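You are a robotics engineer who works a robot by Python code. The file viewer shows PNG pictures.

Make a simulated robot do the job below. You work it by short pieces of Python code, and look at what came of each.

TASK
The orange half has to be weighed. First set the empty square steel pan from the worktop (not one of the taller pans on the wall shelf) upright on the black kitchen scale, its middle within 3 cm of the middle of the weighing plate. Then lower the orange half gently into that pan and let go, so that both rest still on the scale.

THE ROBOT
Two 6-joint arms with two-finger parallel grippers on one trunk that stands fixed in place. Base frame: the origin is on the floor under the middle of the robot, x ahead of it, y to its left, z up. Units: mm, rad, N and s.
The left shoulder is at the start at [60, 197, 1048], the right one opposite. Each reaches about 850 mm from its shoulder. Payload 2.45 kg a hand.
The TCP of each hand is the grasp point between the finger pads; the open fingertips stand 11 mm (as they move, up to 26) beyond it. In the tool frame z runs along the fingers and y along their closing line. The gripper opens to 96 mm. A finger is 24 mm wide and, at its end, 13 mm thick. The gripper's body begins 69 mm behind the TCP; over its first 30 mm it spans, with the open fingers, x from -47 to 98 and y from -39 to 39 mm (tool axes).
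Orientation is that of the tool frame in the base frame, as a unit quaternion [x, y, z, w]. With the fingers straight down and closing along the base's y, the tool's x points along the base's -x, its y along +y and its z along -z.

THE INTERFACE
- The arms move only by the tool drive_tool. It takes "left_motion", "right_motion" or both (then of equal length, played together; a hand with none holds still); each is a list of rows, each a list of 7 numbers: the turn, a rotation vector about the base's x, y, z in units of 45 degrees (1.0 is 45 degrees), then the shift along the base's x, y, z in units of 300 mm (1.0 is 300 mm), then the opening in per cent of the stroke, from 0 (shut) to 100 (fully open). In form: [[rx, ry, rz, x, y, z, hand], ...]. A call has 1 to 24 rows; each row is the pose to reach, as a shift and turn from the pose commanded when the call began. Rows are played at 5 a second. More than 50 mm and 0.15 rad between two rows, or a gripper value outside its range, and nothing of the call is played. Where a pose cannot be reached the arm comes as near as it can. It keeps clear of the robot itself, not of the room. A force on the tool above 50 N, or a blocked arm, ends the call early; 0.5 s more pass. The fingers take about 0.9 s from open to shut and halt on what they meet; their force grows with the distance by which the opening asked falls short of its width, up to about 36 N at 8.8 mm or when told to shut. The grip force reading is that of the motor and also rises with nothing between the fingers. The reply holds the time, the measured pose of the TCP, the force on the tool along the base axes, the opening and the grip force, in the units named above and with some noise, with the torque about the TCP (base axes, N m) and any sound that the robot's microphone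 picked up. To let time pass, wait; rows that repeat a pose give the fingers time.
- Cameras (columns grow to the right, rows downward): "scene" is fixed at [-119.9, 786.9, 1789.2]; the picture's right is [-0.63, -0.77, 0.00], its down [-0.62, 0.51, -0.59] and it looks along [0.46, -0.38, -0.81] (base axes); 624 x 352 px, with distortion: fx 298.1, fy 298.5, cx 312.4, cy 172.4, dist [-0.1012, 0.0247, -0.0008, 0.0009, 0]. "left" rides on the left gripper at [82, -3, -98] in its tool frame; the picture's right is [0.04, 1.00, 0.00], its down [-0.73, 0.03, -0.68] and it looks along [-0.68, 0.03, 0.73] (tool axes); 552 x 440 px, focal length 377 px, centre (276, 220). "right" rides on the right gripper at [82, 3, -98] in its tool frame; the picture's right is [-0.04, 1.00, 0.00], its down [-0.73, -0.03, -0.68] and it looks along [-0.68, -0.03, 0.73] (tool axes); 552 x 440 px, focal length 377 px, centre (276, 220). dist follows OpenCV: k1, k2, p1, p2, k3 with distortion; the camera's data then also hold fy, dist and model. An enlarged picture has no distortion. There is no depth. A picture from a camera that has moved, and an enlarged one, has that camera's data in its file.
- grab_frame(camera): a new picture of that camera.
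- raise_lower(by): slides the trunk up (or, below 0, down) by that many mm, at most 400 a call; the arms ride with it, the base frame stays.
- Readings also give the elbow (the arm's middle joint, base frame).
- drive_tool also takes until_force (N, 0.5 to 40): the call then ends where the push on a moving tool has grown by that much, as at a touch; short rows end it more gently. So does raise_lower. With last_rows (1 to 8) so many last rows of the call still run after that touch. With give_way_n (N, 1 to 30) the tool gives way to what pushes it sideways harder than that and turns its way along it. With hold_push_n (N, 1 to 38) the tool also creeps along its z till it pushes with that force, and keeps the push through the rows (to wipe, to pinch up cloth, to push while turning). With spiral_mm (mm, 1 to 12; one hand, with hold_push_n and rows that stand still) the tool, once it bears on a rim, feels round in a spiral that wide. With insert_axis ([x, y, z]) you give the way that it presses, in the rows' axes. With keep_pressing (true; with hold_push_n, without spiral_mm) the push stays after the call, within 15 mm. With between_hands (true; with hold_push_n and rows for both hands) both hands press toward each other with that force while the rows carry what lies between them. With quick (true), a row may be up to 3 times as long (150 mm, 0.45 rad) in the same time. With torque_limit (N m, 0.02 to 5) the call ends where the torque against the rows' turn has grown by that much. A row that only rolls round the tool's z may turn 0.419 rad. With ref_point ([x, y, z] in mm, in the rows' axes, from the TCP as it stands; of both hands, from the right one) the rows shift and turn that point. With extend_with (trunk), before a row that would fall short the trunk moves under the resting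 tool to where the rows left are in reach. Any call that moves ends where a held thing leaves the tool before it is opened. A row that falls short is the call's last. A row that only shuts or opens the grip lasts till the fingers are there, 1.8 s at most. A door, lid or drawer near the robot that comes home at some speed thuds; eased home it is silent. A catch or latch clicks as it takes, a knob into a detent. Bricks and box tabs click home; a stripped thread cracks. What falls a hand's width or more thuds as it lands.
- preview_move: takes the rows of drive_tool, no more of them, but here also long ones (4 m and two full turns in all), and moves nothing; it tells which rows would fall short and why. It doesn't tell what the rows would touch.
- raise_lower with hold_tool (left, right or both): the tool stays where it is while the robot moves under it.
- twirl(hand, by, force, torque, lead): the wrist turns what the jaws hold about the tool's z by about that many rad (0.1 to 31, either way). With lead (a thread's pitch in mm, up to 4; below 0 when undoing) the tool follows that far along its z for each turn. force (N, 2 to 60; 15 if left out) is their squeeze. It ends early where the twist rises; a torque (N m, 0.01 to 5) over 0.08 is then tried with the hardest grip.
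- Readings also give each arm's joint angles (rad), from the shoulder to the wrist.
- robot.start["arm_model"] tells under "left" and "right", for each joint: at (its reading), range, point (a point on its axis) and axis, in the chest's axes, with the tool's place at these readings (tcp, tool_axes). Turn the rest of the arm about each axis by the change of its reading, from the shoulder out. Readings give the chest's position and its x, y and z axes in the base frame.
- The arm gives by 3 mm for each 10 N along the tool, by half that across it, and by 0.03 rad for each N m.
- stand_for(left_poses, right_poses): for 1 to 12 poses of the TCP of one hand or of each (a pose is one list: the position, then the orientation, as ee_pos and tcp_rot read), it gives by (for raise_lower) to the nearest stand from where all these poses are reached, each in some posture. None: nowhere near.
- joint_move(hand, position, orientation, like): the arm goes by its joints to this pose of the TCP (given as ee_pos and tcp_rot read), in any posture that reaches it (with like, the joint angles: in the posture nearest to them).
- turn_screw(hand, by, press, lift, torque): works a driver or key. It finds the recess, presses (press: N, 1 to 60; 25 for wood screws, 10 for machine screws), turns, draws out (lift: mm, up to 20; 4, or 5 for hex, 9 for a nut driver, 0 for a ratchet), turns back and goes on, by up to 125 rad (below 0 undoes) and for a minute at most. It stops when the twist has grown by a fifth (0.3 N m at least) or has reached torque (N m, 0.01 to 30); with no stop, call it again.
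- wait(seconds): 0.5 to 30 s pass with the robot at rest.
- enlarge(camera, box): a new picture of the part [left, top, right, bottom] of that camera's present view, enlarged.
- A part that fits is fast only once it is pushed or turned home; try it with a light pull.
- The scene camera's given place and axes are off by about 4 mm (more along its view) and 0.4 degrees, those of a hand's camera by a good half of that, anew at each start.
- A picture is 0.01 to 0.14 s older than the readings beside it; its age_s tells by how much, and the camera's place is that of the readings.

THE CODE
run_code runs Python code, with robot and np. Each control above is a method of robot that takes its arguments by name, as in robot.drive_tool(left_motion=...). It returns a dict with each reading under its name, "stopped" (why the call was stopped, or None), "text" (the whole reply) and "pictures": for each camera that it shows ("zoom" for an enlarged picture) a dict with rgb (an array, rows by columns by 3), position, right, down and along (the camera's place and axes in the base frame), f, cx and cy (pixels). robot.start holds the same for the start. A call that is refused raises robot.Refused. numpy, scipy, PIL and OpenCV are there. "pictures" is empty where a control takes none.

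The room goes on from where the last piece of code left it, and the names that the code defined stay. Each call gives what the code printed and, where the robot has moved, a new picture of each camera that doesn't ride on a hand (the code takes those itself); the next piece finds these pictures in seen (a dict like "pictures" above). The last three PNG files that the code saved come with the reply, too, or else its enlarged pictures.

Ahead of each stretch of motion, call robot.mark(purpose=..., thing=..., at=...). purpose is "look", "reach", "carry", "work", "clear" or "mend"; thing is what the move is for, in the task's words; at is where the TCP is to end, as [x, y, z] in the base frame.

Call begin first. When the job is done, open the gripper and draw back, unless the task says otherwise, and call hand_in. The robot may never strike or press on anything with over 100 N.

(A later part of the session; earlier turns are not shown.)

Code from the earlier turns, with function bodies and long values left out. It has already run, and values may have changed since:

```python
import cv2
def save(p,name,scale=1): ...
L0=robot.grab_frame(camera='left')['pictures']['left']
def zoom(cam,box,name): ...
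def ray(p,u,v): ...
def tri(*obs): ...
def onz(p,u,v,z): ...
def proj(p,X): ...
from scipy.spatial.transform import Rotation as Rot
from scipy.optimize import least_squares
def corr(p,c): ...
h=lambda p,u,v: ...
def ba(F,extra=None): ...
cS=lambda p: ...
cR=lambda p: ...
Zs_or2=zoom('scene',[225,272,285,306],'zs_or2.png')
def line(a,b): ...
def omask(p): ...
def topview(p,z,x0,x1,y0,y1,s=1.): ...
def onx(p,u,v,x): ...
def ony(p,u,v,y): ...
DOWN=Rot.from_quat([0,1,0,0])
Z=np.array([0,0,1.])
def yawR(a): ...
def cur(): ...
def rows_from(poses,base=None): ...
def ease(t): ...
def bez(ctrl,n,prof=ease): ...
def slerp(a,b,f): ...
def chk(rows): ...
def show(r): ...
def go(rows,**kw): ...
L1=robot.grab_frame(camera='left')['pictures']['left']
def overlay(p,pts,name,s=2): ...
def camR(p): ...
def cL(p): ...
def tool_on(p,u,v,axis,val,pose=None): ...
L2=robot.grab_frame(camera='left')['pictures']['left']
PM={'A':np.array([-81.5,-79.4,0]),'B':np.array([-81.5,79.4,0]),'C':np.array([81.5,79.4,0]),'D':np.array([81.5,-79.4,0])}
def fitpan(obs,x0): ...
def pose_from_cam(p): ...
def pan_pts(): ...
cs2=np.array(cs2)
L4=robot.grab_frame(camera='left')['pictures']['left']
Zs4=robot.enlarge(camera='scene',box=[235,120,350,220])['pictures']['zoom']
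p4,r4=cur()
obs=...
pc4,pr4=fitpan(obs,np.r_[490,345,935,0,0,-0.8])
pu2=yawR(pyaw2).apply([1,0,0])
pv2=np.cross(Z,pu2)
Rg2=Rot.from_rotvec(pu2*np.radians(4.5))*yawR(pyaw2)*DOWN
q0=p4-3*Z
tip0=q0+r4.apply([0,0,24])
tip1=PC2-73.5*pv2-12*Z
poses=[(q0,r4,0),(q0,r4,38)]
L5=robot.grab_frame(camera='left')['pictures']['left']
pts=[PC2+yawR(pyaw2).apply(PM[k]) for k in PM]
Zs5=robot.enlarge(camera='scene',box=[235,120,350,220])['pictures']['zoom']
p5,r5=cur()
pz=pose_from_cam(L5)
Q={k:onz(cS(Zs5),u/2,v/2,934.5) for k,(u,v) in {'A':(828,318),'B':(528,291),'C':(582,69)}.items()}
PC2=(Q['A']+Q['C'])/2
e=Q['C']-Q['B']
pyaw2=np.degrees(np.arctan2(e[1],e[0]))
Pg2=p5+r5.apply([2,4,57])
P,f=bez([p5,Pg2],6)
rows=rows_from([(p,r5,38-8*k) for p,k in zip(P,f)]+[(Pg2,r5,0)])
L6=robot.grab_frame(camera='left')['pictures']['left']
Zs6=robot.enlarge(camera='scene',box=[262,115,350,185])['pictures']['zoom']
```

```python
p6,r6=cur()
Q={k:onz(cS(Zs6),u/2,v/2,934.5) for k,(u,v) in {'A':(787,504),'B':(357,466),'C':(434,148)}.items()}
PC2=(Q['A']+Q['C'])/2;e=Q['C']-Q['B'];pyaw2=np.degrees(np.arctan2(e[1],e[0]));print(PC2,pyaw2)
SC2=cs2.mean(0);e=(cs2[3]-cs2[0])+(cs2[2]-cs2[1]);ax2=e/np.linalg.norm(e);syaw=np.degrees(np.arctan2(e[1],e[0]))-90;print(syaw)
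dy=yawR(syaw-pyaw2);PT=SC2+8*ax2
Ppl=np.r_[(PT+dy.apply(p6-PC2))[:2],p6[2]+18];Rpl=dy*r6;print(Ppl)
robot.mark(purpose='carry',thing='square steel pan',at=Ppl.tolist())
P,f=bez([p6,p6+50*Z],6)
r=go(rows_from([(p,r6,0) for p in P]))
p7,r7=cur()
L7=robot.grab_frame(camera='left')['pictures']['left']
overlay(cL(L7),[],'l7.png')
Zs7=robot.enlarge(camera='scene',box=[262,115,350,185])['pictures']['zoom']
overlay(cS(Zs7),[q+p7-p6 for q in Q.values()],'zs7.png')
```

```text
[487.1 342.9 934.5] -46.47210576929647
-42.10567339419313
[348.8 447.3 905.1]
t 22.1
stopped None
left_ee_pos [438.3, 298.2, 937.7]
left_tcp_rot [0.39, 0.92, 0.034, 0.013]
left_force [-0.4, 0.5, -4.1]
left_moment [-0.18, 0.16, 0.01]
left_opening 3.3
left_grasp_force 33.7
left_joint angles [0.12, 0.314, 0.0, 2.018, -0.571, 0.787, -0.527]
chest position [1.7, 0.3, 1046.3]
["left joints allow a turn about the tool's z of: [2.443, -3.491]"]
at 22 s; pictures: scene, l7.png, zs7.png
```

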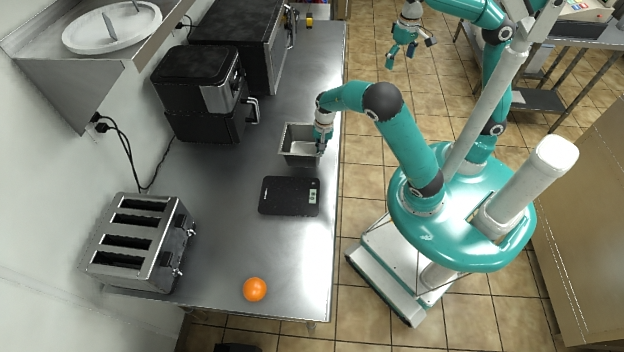

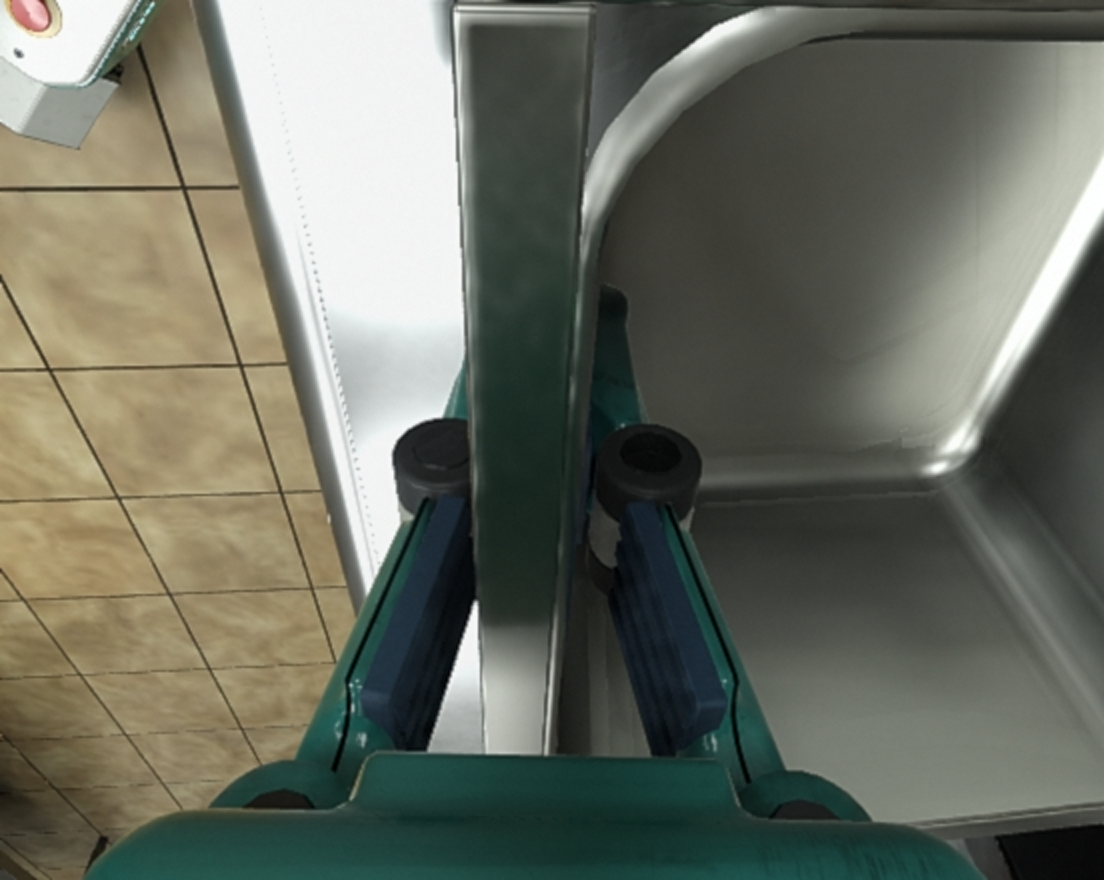

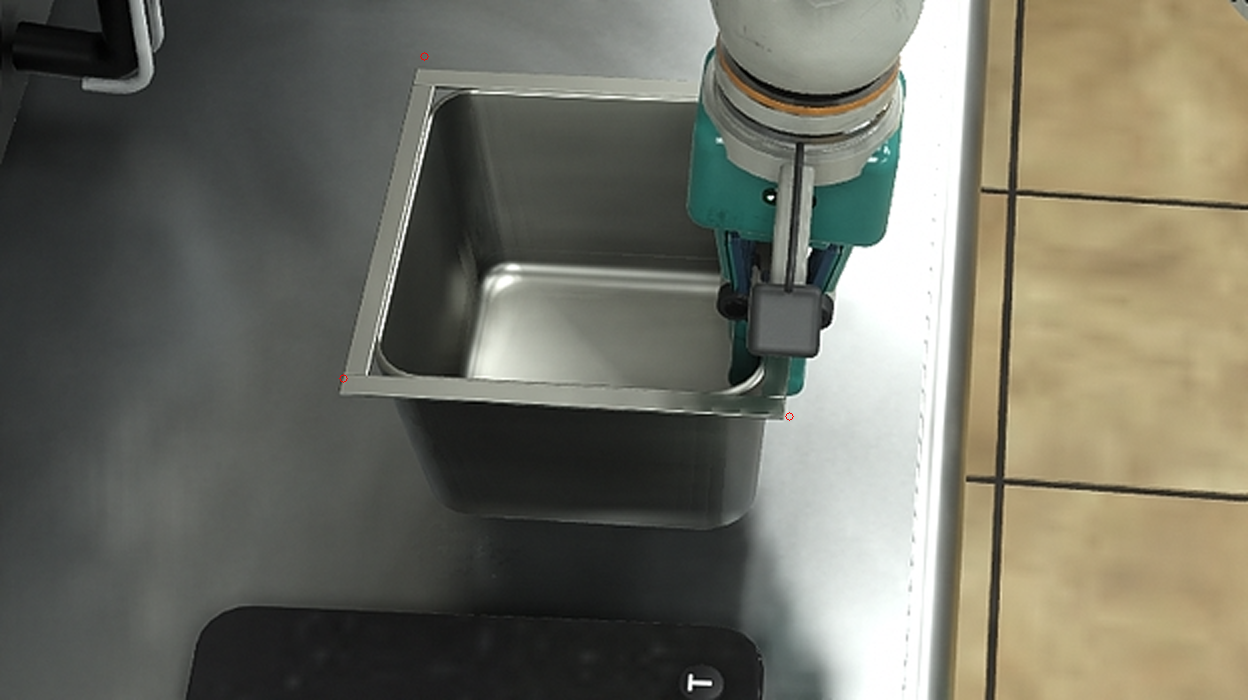

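```python
pu2=yawR(pyaw2).apply([1,0,0]);pv2=np.cross(Z,pu2)
ob={'A':(782,418),'B':(340,394),'C':(418,69)}
def res(x):
    R=Rot.from_rotvec(pu2*x[0]);return np.concatenate([proj(cS(Zs7),p7+R.apply(Q[k]-p6)+[0,0,x[1]])-np.array(ob[k])/2 for k in ob])
s=least_squares(res,[0,0]);print(np.degrees(s.x[0]),s.x[1],s.fun)
sag=Rot.from_rotvec(pu2*s.x[0])
Rpl=dy*sag.inv()*r7
Ph=Ppl+22*Z
P,f=bez([p7,p7+0.15*(Ph-p7)+35*Z,Ph+45*Z,Ph],14)
rows=rows_from([(p,slerp(r7,Rpl,min(1,2*k)),0) for p,k in zip(P,f)]);chk(rows)
r=go(rows)
p8,r8=cur()
L8=robot.grab_frame(camera='left')['pictures']['left']
overlay(cL(L8),[],'l8.png')
Zs8=robot.enlarge(camera='scene',box=[245,150,340,225])['pictures']['zoom']
Q8={k:p8+(r8*r7.inv()*sag).apply(q-p6) for k,q in Q.items()};print(Q8,(Q8['A']+Q8['C'])/2,PT)
overlay(cS(Zs8),Q8.values(),'zs8.png')
```

```text
-2.724948835207324 -1.3730103742681288 [ 0.5 -0.4 -0.4 -0.8  1.   1.1]
max step mm 21.54664256061004 rad 0.019987965558069226
t 25.1
stopped None
left_ee_pos [348.5, 447.8, 926.5]
left_tcp_rot [0.358, 0.932, 0.059, 0.02]
left_force [0.5, 0.4, -4.0]
left_moment [-0.16, 0.18, 0.01]
left_opening 3.3
left_grasp_force 33.2
left_joint angles [0.588, 0.14, 0.0, 2.117, -0.555, 0.635, -0.925]
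chest position [1.3, 0.4, 1046.3]
["left joints allow a turn about the tool's z of: [2.094, -3.84]"]
{'A': array([280.4, 492.2, 974.1]), 'B': array([387.2, 610. , 974.7]), 'C': array([507.6, 499.4, 974.3])} [394.  495.8 974.2] [394. 496. 858.]
at 25 s; pictures: scene, l8.png, zs8.png
```

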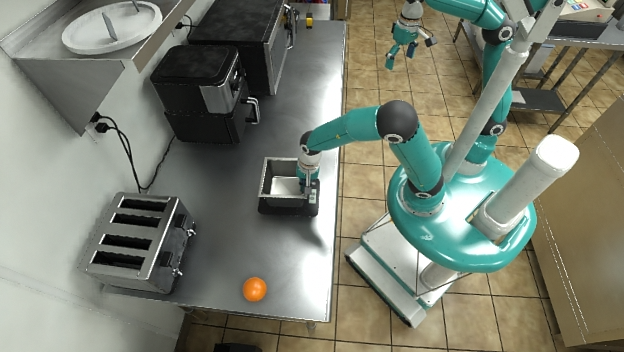

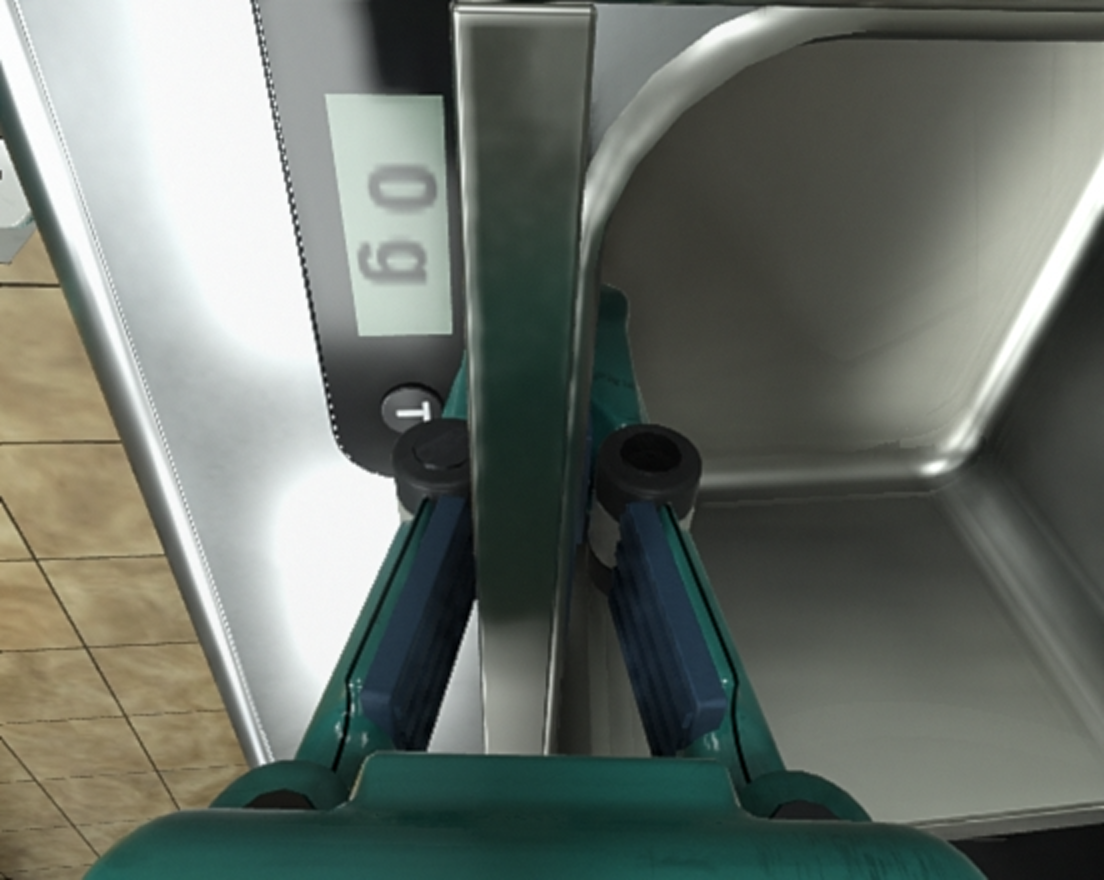

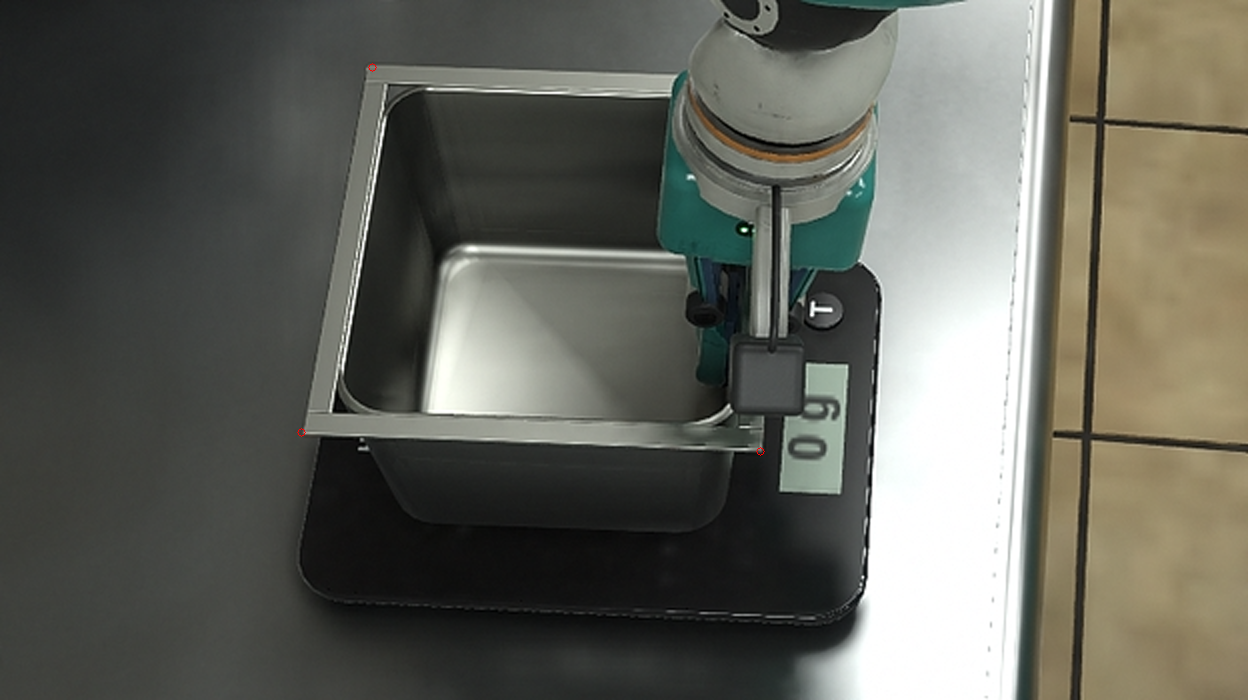

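```python
rows=rows_from([(p8-d*Z,r8,0) for d in(4,9,13,16,18,20,22,24,26,28)])
r=go(rows,until_force=3.0)
Zs9=robot.enlarge(camera='scene',box=[245,150,340,225])['pictures']['zoom']
p9,r9=cur()
overlay(cS(Zs9),[q+p9-p8 for q in Q8.values()],'zs9.png')
L9=robot.grab_frame(camera='left')['pictures']['left']
overlay(cL(L9),[],'l9.png')
```

```text
t 27.5
stopped stopped in row 9 (left hand): the force on the tool changed by as much as was asked; the commanded pose now lies on the row's line, as far along as the tool got
left_ee_pos [348.0, 447.6, 905.9]
left_tcp_rot [0.357, 0.932, 0.059, 0.019]
left_force [-0.6, 0.1, -2.5]
left_moment [-0.1, 0.28, 0.0]
left_opening 3.3
left_grasp_force 33.6
left_joint angles [0.606, 0.187, 0.0, 2.136, -0.609, 0.574, -0.873]
chest position [1.2, 0.2, 1046.3]
["left joints allow a turn about the tool's z of: [2.094, -3.84]", "stopped in row 9 (left hand): the force on the tool changed by as much as was asked; the commanded pose now lies on the row's line, as far along as the tool got"]
at 27 s; pictures: scene, zs9.png, l9.png
```

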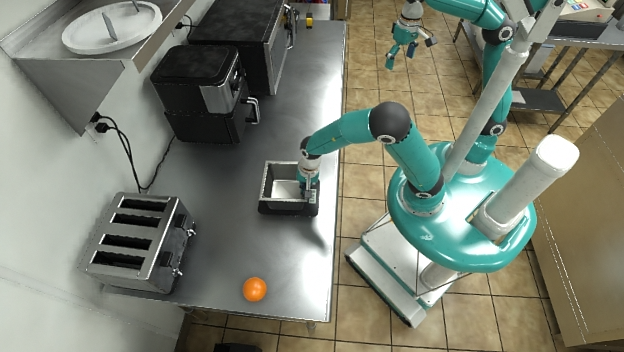

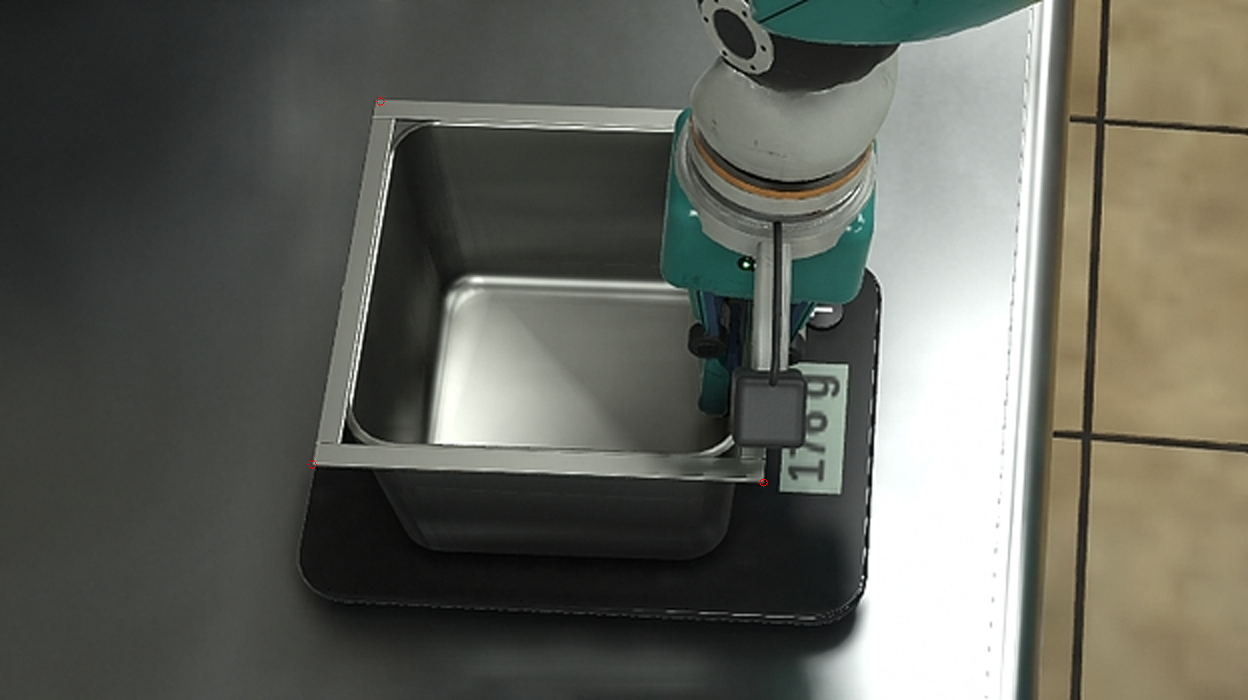

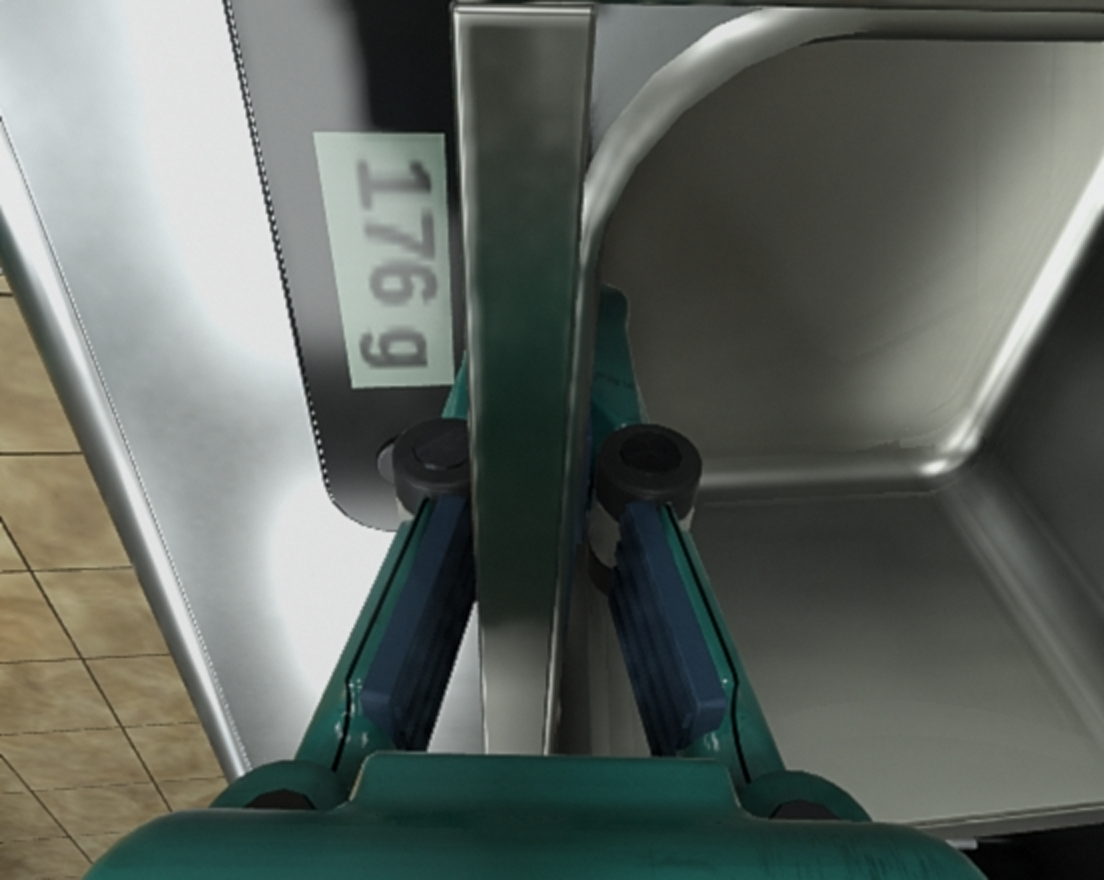

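```python
q0=p9-1.2*Z;q1=q0-r9.apply([0,0,100])
P,f=bez([q0,q1],6)
robot.mark(purpose='clear',thing='square steel pan',at=q1.tolist())
r=go(rows_from([(q0,r9,0),(q0,r9,40)]+[(p,r9,40) for p in P]))
c=omask(Zs_or2);W=np.array([onz(cS(Zs_or2),u,v,840) for u,v in c]);el=cv2.fitEllipse(W[:,:2].astype(np.float32));print(el)
OC=np.array([el[0][0]-1.3,el[0][1],840.])
if r['stopped'] is None and abs(r['left_force'][2])<1.8:
    p,rr=cur();Ro=yawR(3)*DOWN;Po=OC+92*Z
    P,f=bez([p,p+[-10,20,40],Po+140*Z,Po],15)
    rows=rows_from([(q,slerp(rr,Ro,k),40+60*min(1,1.3*k)) for q,k in zip(P,f)]);chk(rows)
    robot.mark(purpose='reach',thing='orange half',at=(OC+23*Z).tolist())
    r=go(rows)
L10=robot.grab_frame(camera='left')['pictures']['left']
overlay(cL(L10),[OC+36*np.array([np.cos(t),np.sin(t),0]) for t in np.arange(0,6.28,.3)],'l10.png')
Zs10=robot.enlarge(camera='scene',box=[245,150,340,225])['pictures']['zoom']
overlay(cS(Zs10),[q+p9-p8 for q in Q8.values()],'zs10.png')
```

```text
t 29.8
stopped None
left_ee_pos [340.6, 437.9, 1003.1]
left_tcp_rot [0.357, 0.932, 0.059, 0.019]
left_force [0.2, -0.1, 0.9]
left_moment [-0.02, 0.02, -0.02]
left_opening 38.0
left_grasp_force 0.0
left_joint angles [0.503, -0.021, 0.0, 2.047, -0.461, 0.871, -0.991]
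chest position [1.2, 0.1, 1046.3]
["left joints allow a turn about the tool's z of: [1.92, -4.014]"]
((191.99908447265625, 777.4754028320312), (71.81816101074219, 74.5057144165039), 79.10206604003906)
max step mm 44.47648927407313 rad 0.08291470033739004
t 33.4
stopped None
left_ee_pos [191.0, 776.7, 932.4]
left_tcp_rot [-0.028, 1.0, 0.0, 0.002]
left_force [-0.1, -0.1, 0.8]
left_moment [-0.05, -0.01, -0.04]
left_opening 95.7
left_grasp_force 0.0
left_joint angles [1.319, 0.707, 0.0, 0.75, -0.084, 1.346, -1.26]
chest position [1.1, 0.2, 1046.3]
["left joints allow a turn about the tool's z of: [1.745, -4.189]"]
at 33 s; pictures: scene, l10.png, zs10.png
```

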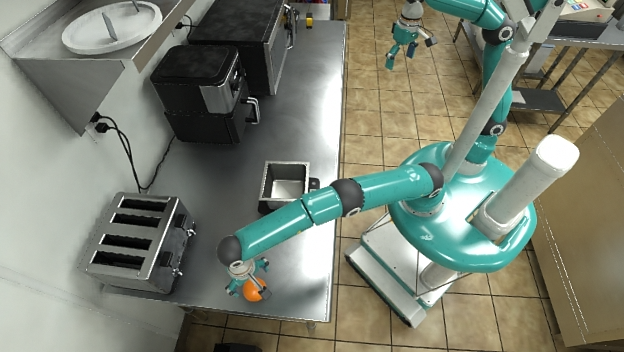

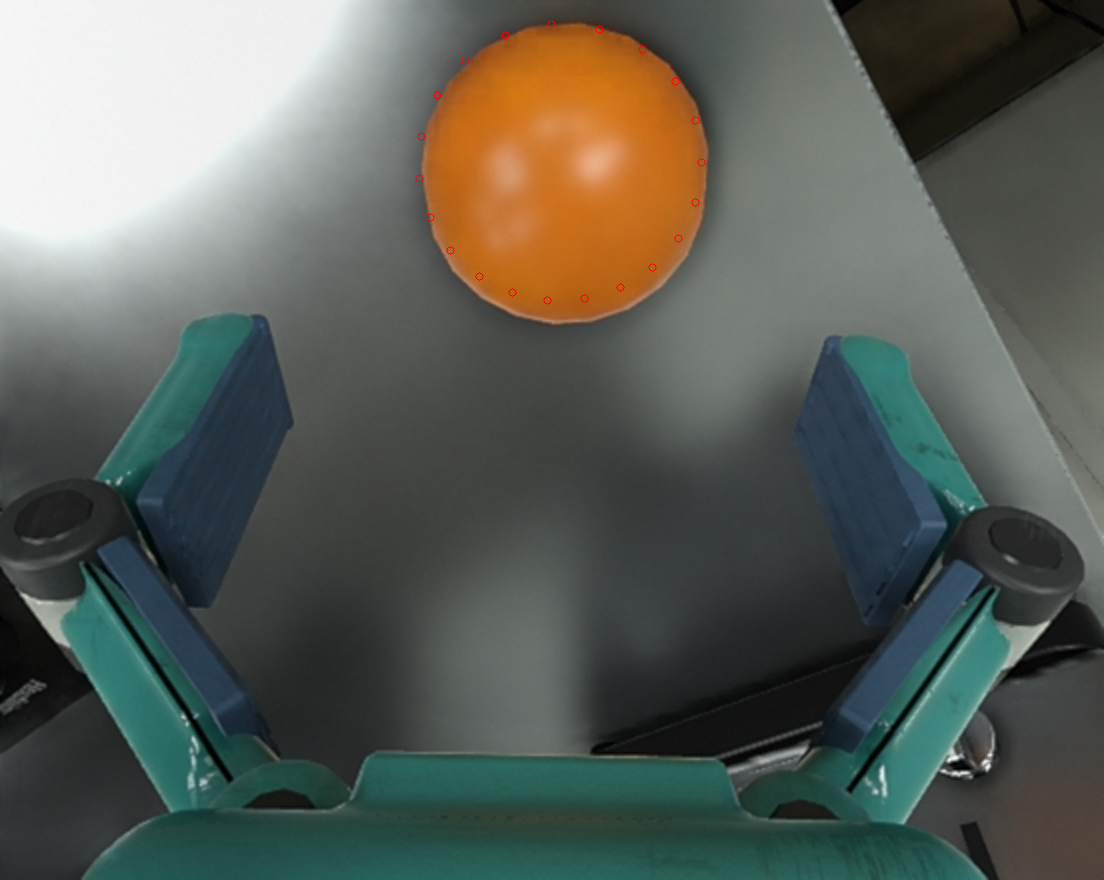

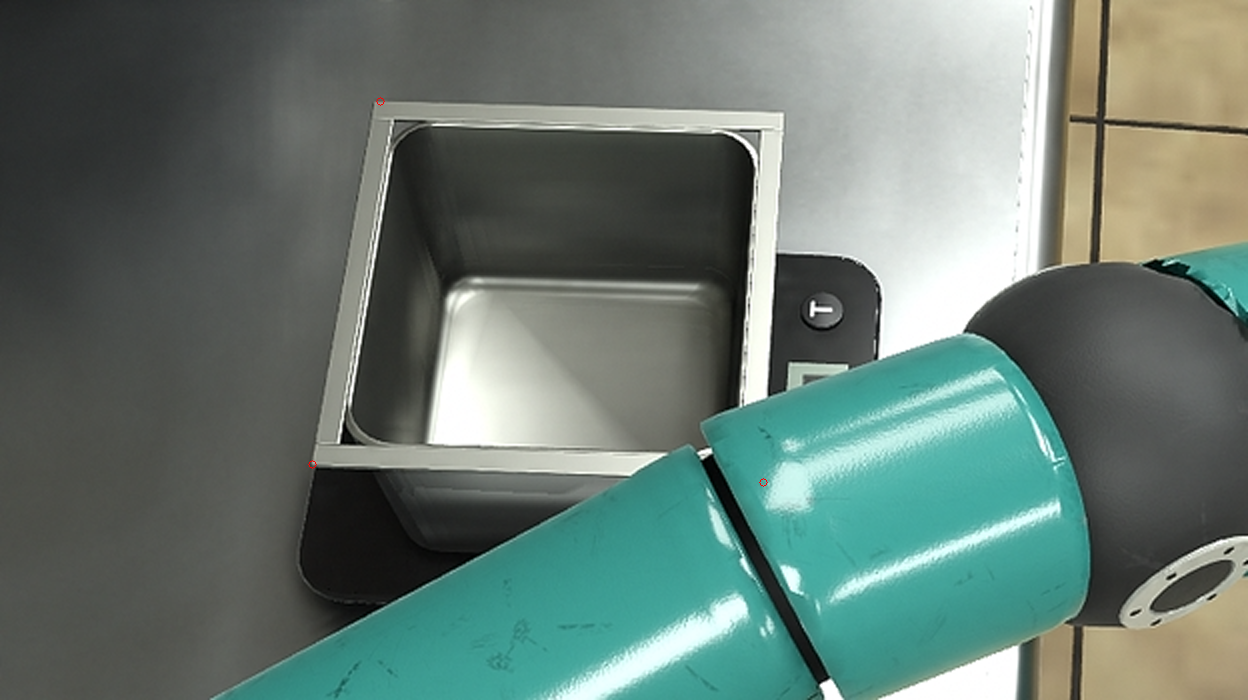

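```python
p10,r10=cur();pz=pose_from_cam(L10);print(pz[0],p10)
from scipy.spatial import ConvexHull
views=[(cL(L10),omask(L10)+0.5),(cS(Zs_or2),omask(Zs_or2)+0.5)]
ang=np.linspace(0,2*np.pi,48,endpoint=False);Dn=np.stack([np.cos(ang),np.sin(ang)],1)
U=np.array([[np.cos(e)*np.cos(a),np.cos(e)*np.sin(a),np.sin(e)] for e in np.linspace(0,1.2,20) for a in np.linspace(0,2*np.pi,90)])
def projN(p,W):
    d=W-p['position'];z=d@p['along'];return np.stack([p['cx']+p['f']*(d@p['right'])/z,p['cy']+p['f']*(d@p['down'])/z],1)
def res(x):
    W=x[:3]+U*[x[3],x[3],x[4]]
    return np.concatenate([(projN(p,W)@Dn.T).max(0)-(c@Dn.T).max(0)-0.3 for p,c in views])
s=least_squares(res,[*OC,36,36]);print(s.x,np.abs(s.fun).max())
OF=s.x[:3];print('in tool',pz[1].inv().apply(OF-pz[0]))
K=[]
for L,op,a,b in[(L0,96.1,(52,518),(1028,545)),(L1,44.1,(292,443),(798,459)),(L5,36.8,(320,440),(771,455)),(L2,9.6,(421,445),(671,452))]:
    A=tool_on(cL(L),a[0]/2,a[1]/2,0,11,pose_from_cam(L));B=tool_on(cL(L),b[0]/2,b[1]/2,0,11,pose_from_cam(L));K.append([op,(B[1]-A[1])/2,(A[2]+B[2])/2]);print(op,A,B)
K=np.array(K)
s2=least_squares(lambda x:np.hypot(K[:,0]/2-x[0],K[:,2]-x[1])-x[2],[14,-65,46]);print(s2.x,s2.fun)
for op in(96,88,80,76,72,69,30): print(op,s2.x[1]+np.sqrt(s2.x[2]**2-(op/2-s2.x[0])**2)-K[0,2])
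```

```text
[191.1 775.4 930.9] [191.  776.7 932.4]
[191.1 777.9 838.4  36.2  36.3] 3.049817205376951
in tool [-0.1  2.3 92.4]
96.1 [ 11.  -60.6 -36.2] [ 11.   59.7 -35.9]
44.1 [ 11.  -35.5 -21.7] [ 11.   34.  -21.6]
36.8 [ 11.  -31.9 -20.9] [ 11.   30.4 -20.9]
9.6 [ 11.  -18.  -21.2] [ 11.   16.4 -21. ]
[ 12.1 -70.1  49.5] [ 0. -0.  0. -0.]
96 0.050048438594082256
88 3.818562072416867
80 6.855659612790632
76 8.150767098919495
72 9.315215470001974
69 10.109065693227386
30 15.386699110632435
at 33 s; pictures: none, as the robot has not moved
```

```python
Pgo=p10+np.array([0,2.0,-68.5])
P,f=bez([p10,Pgo],7)
rows=rows_from([(p,slerp(r10,Ro,k),100-8*k) for p,k in zip(P,f)]+[(Pgo,Ro,69)]);chk(rows)
robot.mark(purpose='reach',thing='orange half',at=Pgo.tolist())
r=go(rows)
L11=robot.grab_frame(camera='left')['pictures']['left']
overlay(cL(L11),[OF+36.2*np.array([np.cos(t),np.sin(t),0]) for t in np.arange(0,6.28,.3)],'l11.png')
```

```text
max step mm 15.249179553557417 rad 0.001201028107736075
t 36.4
stopped None
left_ee_pos [191.1, 779.3, 864.8]
left_tcp_rot [-0.028, 1.0, -0.001, 0.0]
left_force [-2.3, 0.4, 1.9]
left_moment [0.0, -0.03, -0.01]
left_opening 69.6
left_grasp_force 8.2
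left_joint angles [1.332, 0.796, 0.0, 0.805, -0.086, 1.204, -1.26]
chest position [0.9, 0.0, 1046.4]
["left joints allow a turn about the tool's z of: [1.745, -4.189]"]
at 36 s; pictures: scene, l11.png
```

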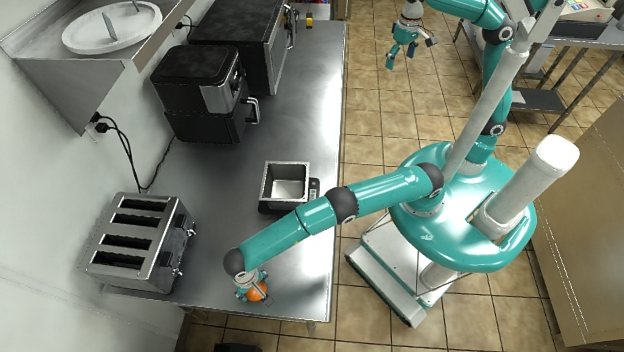

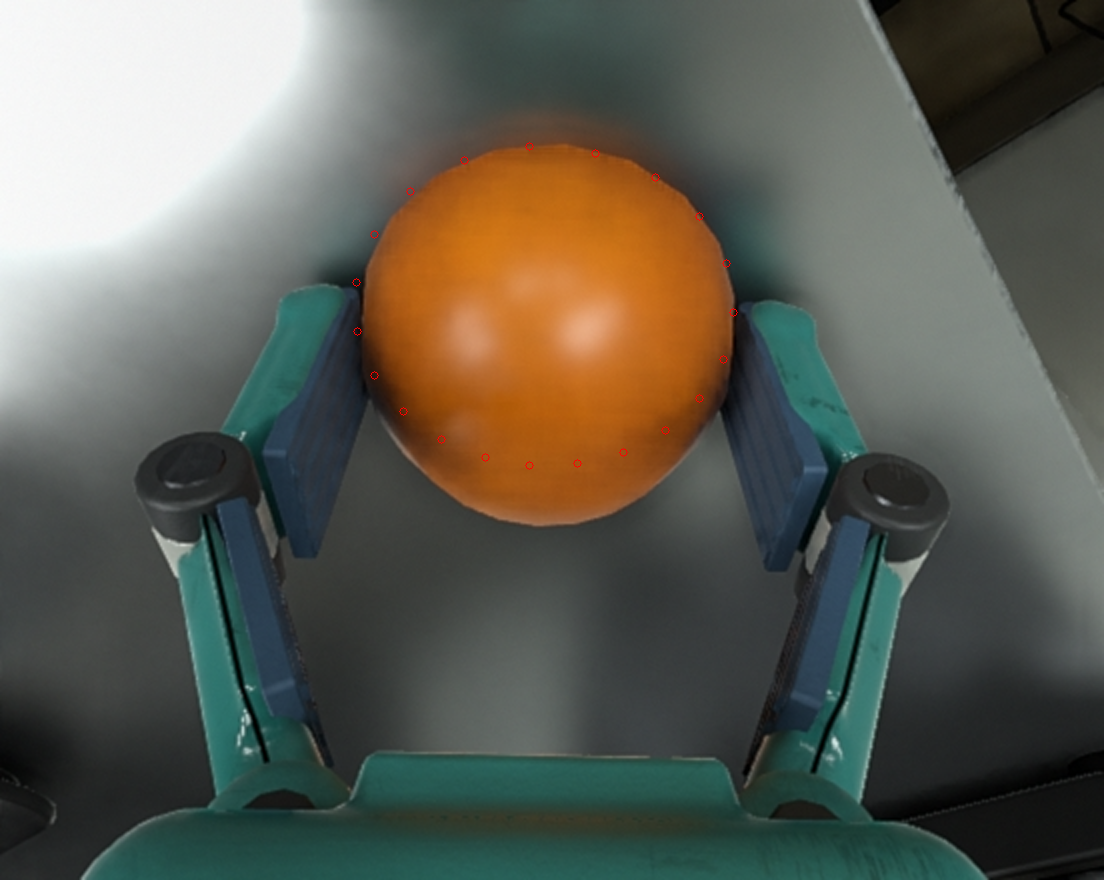

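```python
p11,r11=cur()
Qf={k:onz(cS(Zs10),u/2,v/2,952.5) for k,(u,v) in {'B':(314,466),'C':(375,101),'D':(785,112)}.items()};PC3=(Qf['B']+Qf['D'])/2;print(Qf,PC3,PC3-SC2)
Pin=np.r_[PC3[:2],p11[2]+18+2]
robot.mark(purpose='carry',thing='orange half',at=Pin.tolist())
P,f=bez([p11,p11+20*Z],4)
r=go(rows_from([(p11,r11,65)]+[(p,r11,65) for p in P]))
def fit_or(L):
    c=omask(L)+0.5;pp,rr=pose_from_cam(L);p=cL(L)
    s=least_squares(lambda x:(projN(p,x+U*36.2)@Dn.T).max(0)-(c@Dn.T).max(0)-0.3,pp-24*Z)
    print('orange in tool',rr.inv().apply(s.x-pp),'base',s.x,'res',np.abs(s.fun).max().round(1),'bbox',c.min(0),c.max(0));return s.x
L12=robot.grab_frame(camera='left')['pictures']['left']
fit_or(L11);fit_or(L12)
overlay(cL(L12),[],'l12.png')
```

```text
{'B': array([386.3, 609.3, 952.5]), 'C': array([509.3, 500.3, 952.5]), 'D': array([403.5, 381.6, 952.5])} [394.9 495.4 952.5] [ 6.3  5.4 94.5]
t 38.0
stopped None
left_ee_pos [190.8, 780.5, 883.5]
left_tcp_rot [-0.028, 1.0, -0.001, 0.0]
left_force [0.2, 0.2, -1.2]
left_moment [-0.02, -0.03, -0.03]
left_opening 67.9
left_grasp_force 19.7
left_joint angles [1.328, 0.773, 0.0, 0.782, -0.087, 1.248, -1.26]
chest position [1.1, 0.3, 1046.3]
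["left joints allow a turn about the tool's z of: [1.745, -4.189]"]
orange in tool [-2.4 -0.3 27.1] base [191.9 778.9 836.2] res 5.8 bbox [182.5  70.5] [366.5 259.5]
orange in tool [-3.2 -0.3 28.6] base [193.3 778.4 854.6] res 6.1 bbox [183.5  70.5] [364.5 259.5]
at 38 s; pictures: scene, l12.png
```

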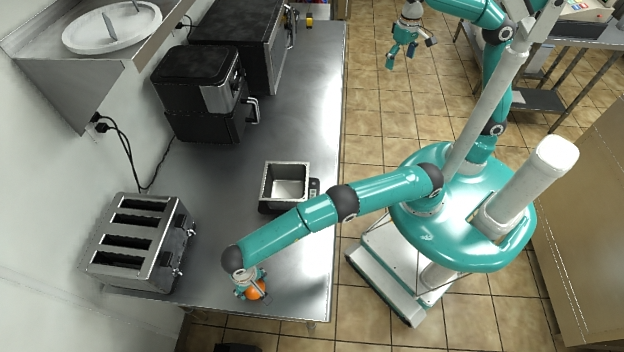

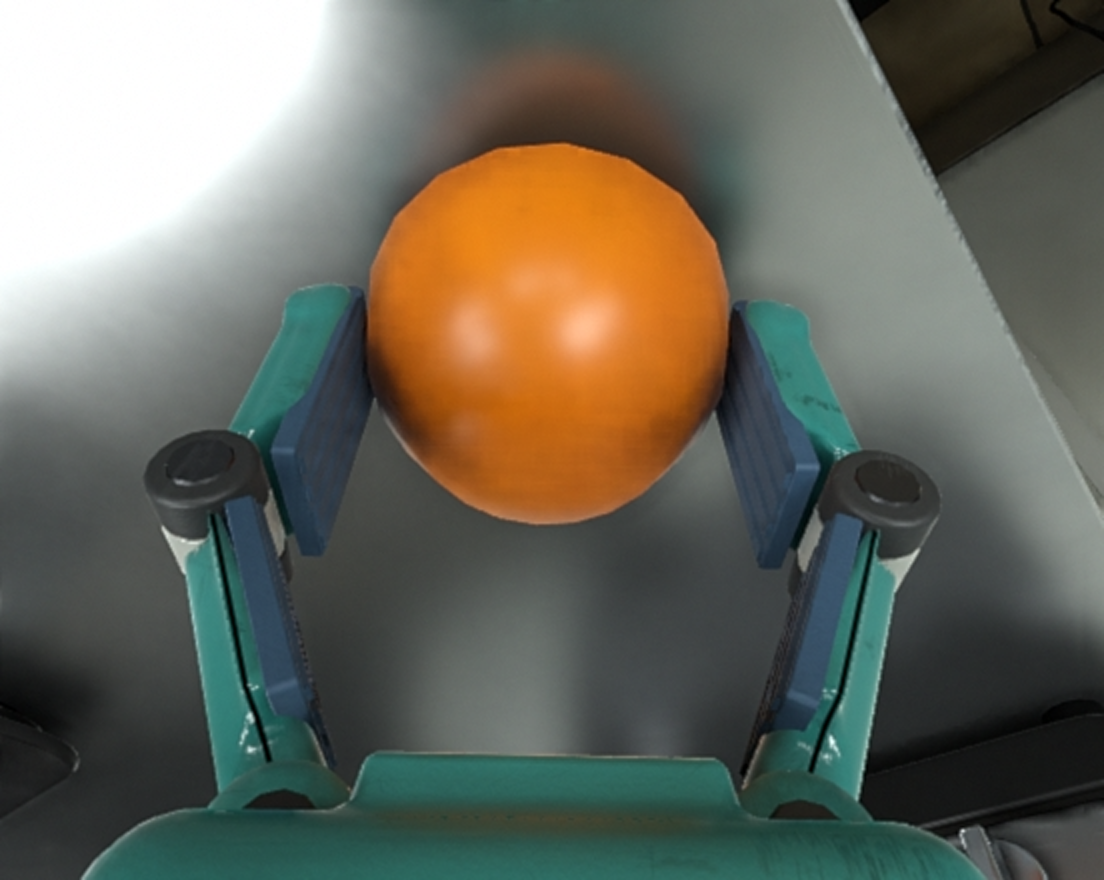

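```python
p12,r12=cur()
Ph=np.r_[PC3[:2],985]
P,f=bez([p12,p12+175*Z,Ph+80*Z,Ph],19)
pu3=Qf['C']-Qf['B'];pu3/=np.linalg.norm(pu3);pv3=np.cross(Z,pu3)
cl=[(round((p-PC3)@pu3),round(p[2]-27-952.5)) for p in P];print(cl)
assert all(hh>25 for u,hh in cl if -150<u<-15)
rows=rows_from([(p,r12,65) for p in P]);chk(rows)
r=go(rows)
L13=robot.grab_frame(camera='left')['pictures']['left']
fit_or(L13)
overlay(cL(L13),Qf.values(),'l13.png')
Zs13=robot.enlarge(camera='scene',box=[235,135,340,225])['pictures']['zoom']
overlay(cS(Zs13),Qf.values(),'zs13.png')
```

```text
[(-342, -93), (-341, -84), (-339, -69), (-333, -50), (-321, -29), (-303, -7), (-277, 13), (-247, 29), (-214, 41), (-179, 49), (-144, 54), (-110, 55), (-79, 53), (-51, 47), (-28, 39), (-11, 29), (-3, 17), (0, 9), (0, 6)]
max step mm 36.74295734313127 rad 0.0
t 42.3
stopped None
left_ee_pos [396.6, 494.5, 983.2]
left_tcp_rot [-0.028, 1.0, -0.001, 0.0]
left_force [0.0, -1.1, -2.0]
left_moment [-0.03, -0.02, -0.01]
left_opening 67.9
left_grasp_force 20.1
left_joint angles [0.592, 0.271, 0.0, 1.639, -0.332, 1.058, -0.398]
chest position [1.2, 0.2, 1046.3]
["left joints allow a turn about the tool's z of: [2.618, -3.316]"]
orange in tool [-3.4 -0.6 28.1] base [400.1 493.6 954.9] res 6.6 bbox [183.5  72.5] [364.5 262.5]
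at 42 s; pictures: scene, l13.png, zs13.png
```

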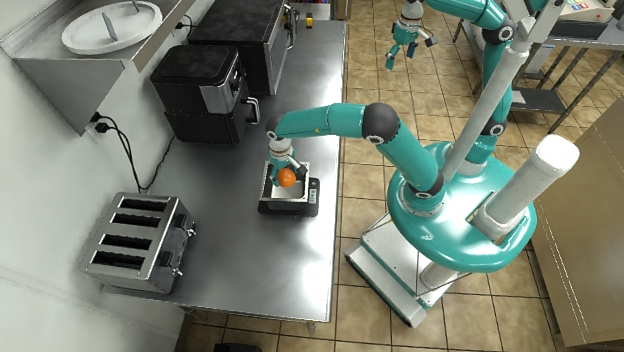

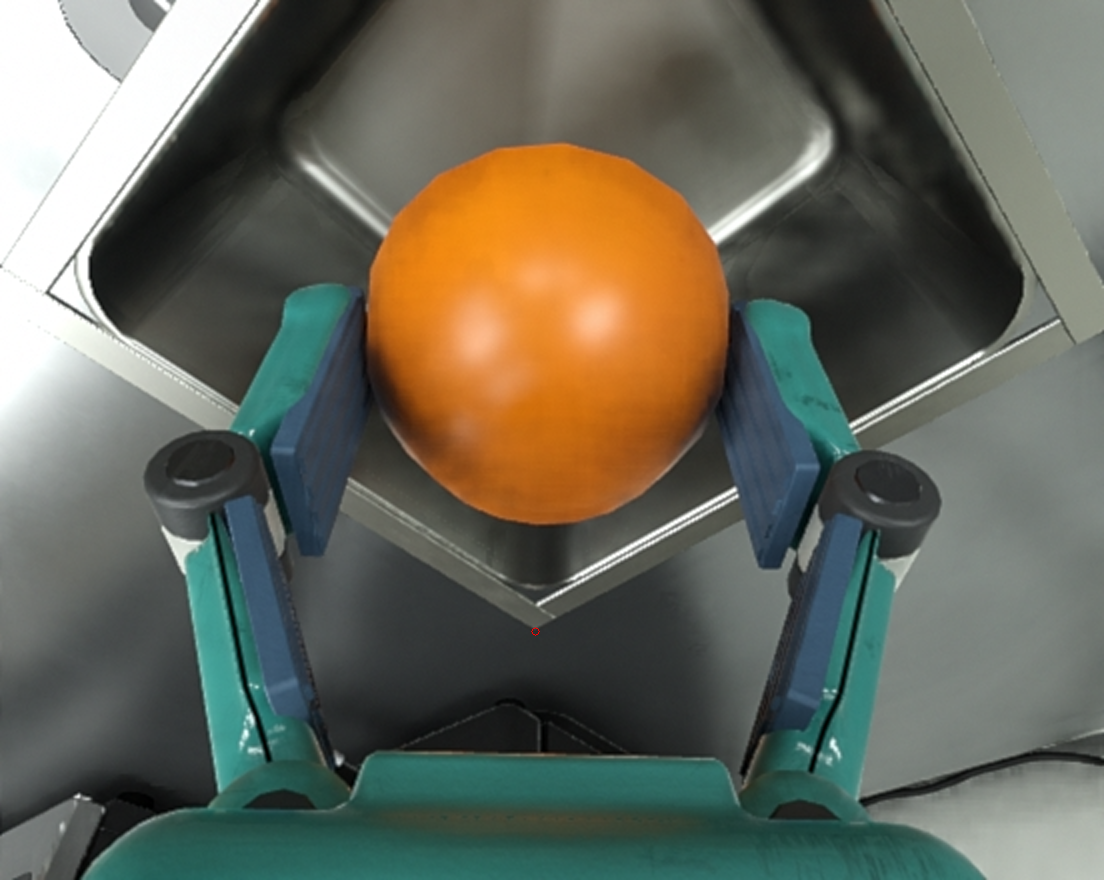

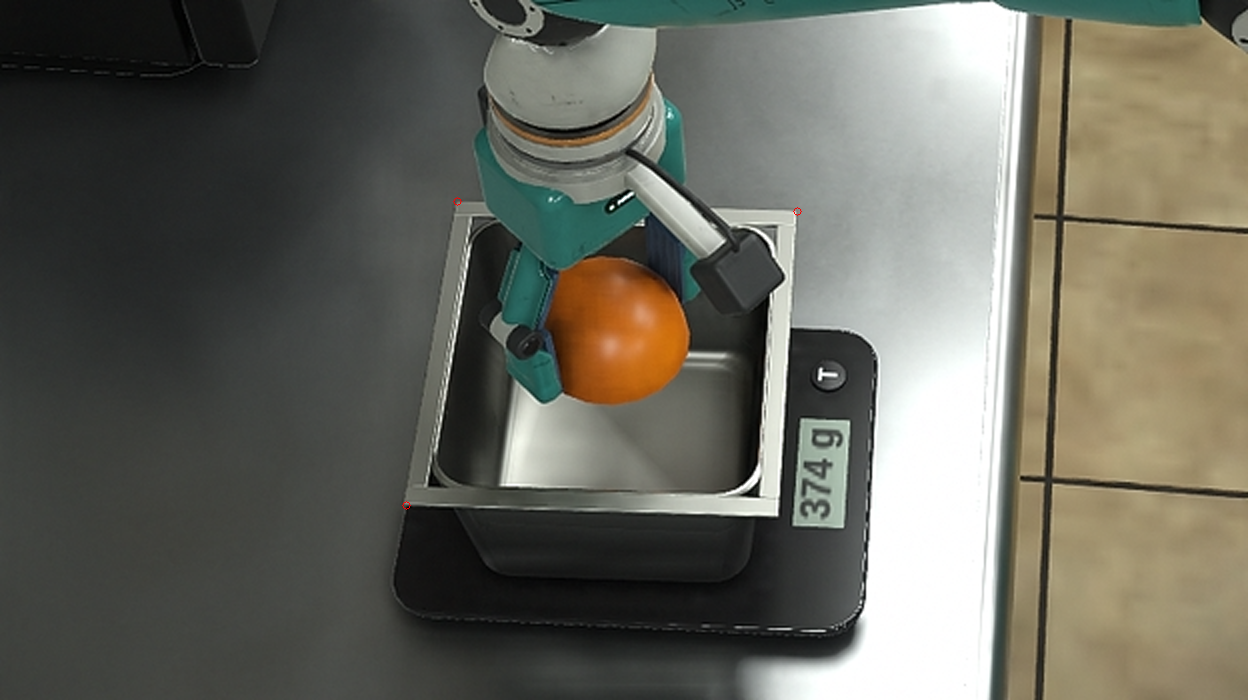

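```python
p13,r13=cur()
P,f=bez([p13,np.r_[PC3[:2],898]],8)
r=go(rows_from([(p,r13,65) for p in P]))
p,rr=cur()
if r['stopped'] is None and r['left_force'][2]<1:
    r=go(rows_from([(p-d*Z,rr,65) for d in np.arange(2,21,1.8)]),until_force=2.0)
L14=robot.grab_frame(camera='left')['pictures']['left']
fit_or(L14)
overlay(cL(L14),[],'l14.png')
Zs14=robot.enlarge(camera='scene',box=[235,135,340,225])['pictures']['zoom']
overlay(cS(Zs14),Qf.values(),'zs14.png')
```

```text
t 44.9
stopped None
left_ee_pos [393.7, 495.5, 899.9]
left_tcp_rot [-0.028, 1.0, -0.001, 0.0]
left_force [0.0, 0.0, -0.5]
left_moment [-0.01, 0.03, -0.01]
left_opening 67.5
left_grasp_force 19.6
left_joint angles [0.653, 0.389, 0.0, 1.751, -0.379, 0.822, -0.363]
chest position [1.3, 0.2, 1046.3]
["left joints allow a turn about the tool's z of: [2.618, -3.316]"]
t 47.3
stopped stopped in row 10 (left hand): the force on the tool changed by as much as was asked; the commanded pose now lies on the row's line, as far along as the tool got
left_ee_pos [393.5, 495.3, 886.7]
left_tcp_rot [-0.028, 1.0, -0.001, 0.0]
left_force [-1.1, 0.1, 1.0]
left_moment [-0.03, 0.0, 0.0]
left_opening 68.1
left_grasp_force 20.0
left_joint angles [0.661, 0.414, 0.0, 1.758, -0.389, 0.789, -0.354]
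chest position [1.1, 0.1, 1046.3]
["left joints allow a turn about the tool's z of: [2.618, -3.316]", "stopped in row 10 (left hand): the force on the tool changed by as much as was asked; the commanded pose now lies on the row's line, as far along as the tool got"]
orange in tool [-23.4  -4.4  45.9] base [416.3 492.  840.1] res 14.7 bbox [191.5 100.5] [339.5 257.5]
at 47 s; pictures: scene, l14.png, zs14.png
```

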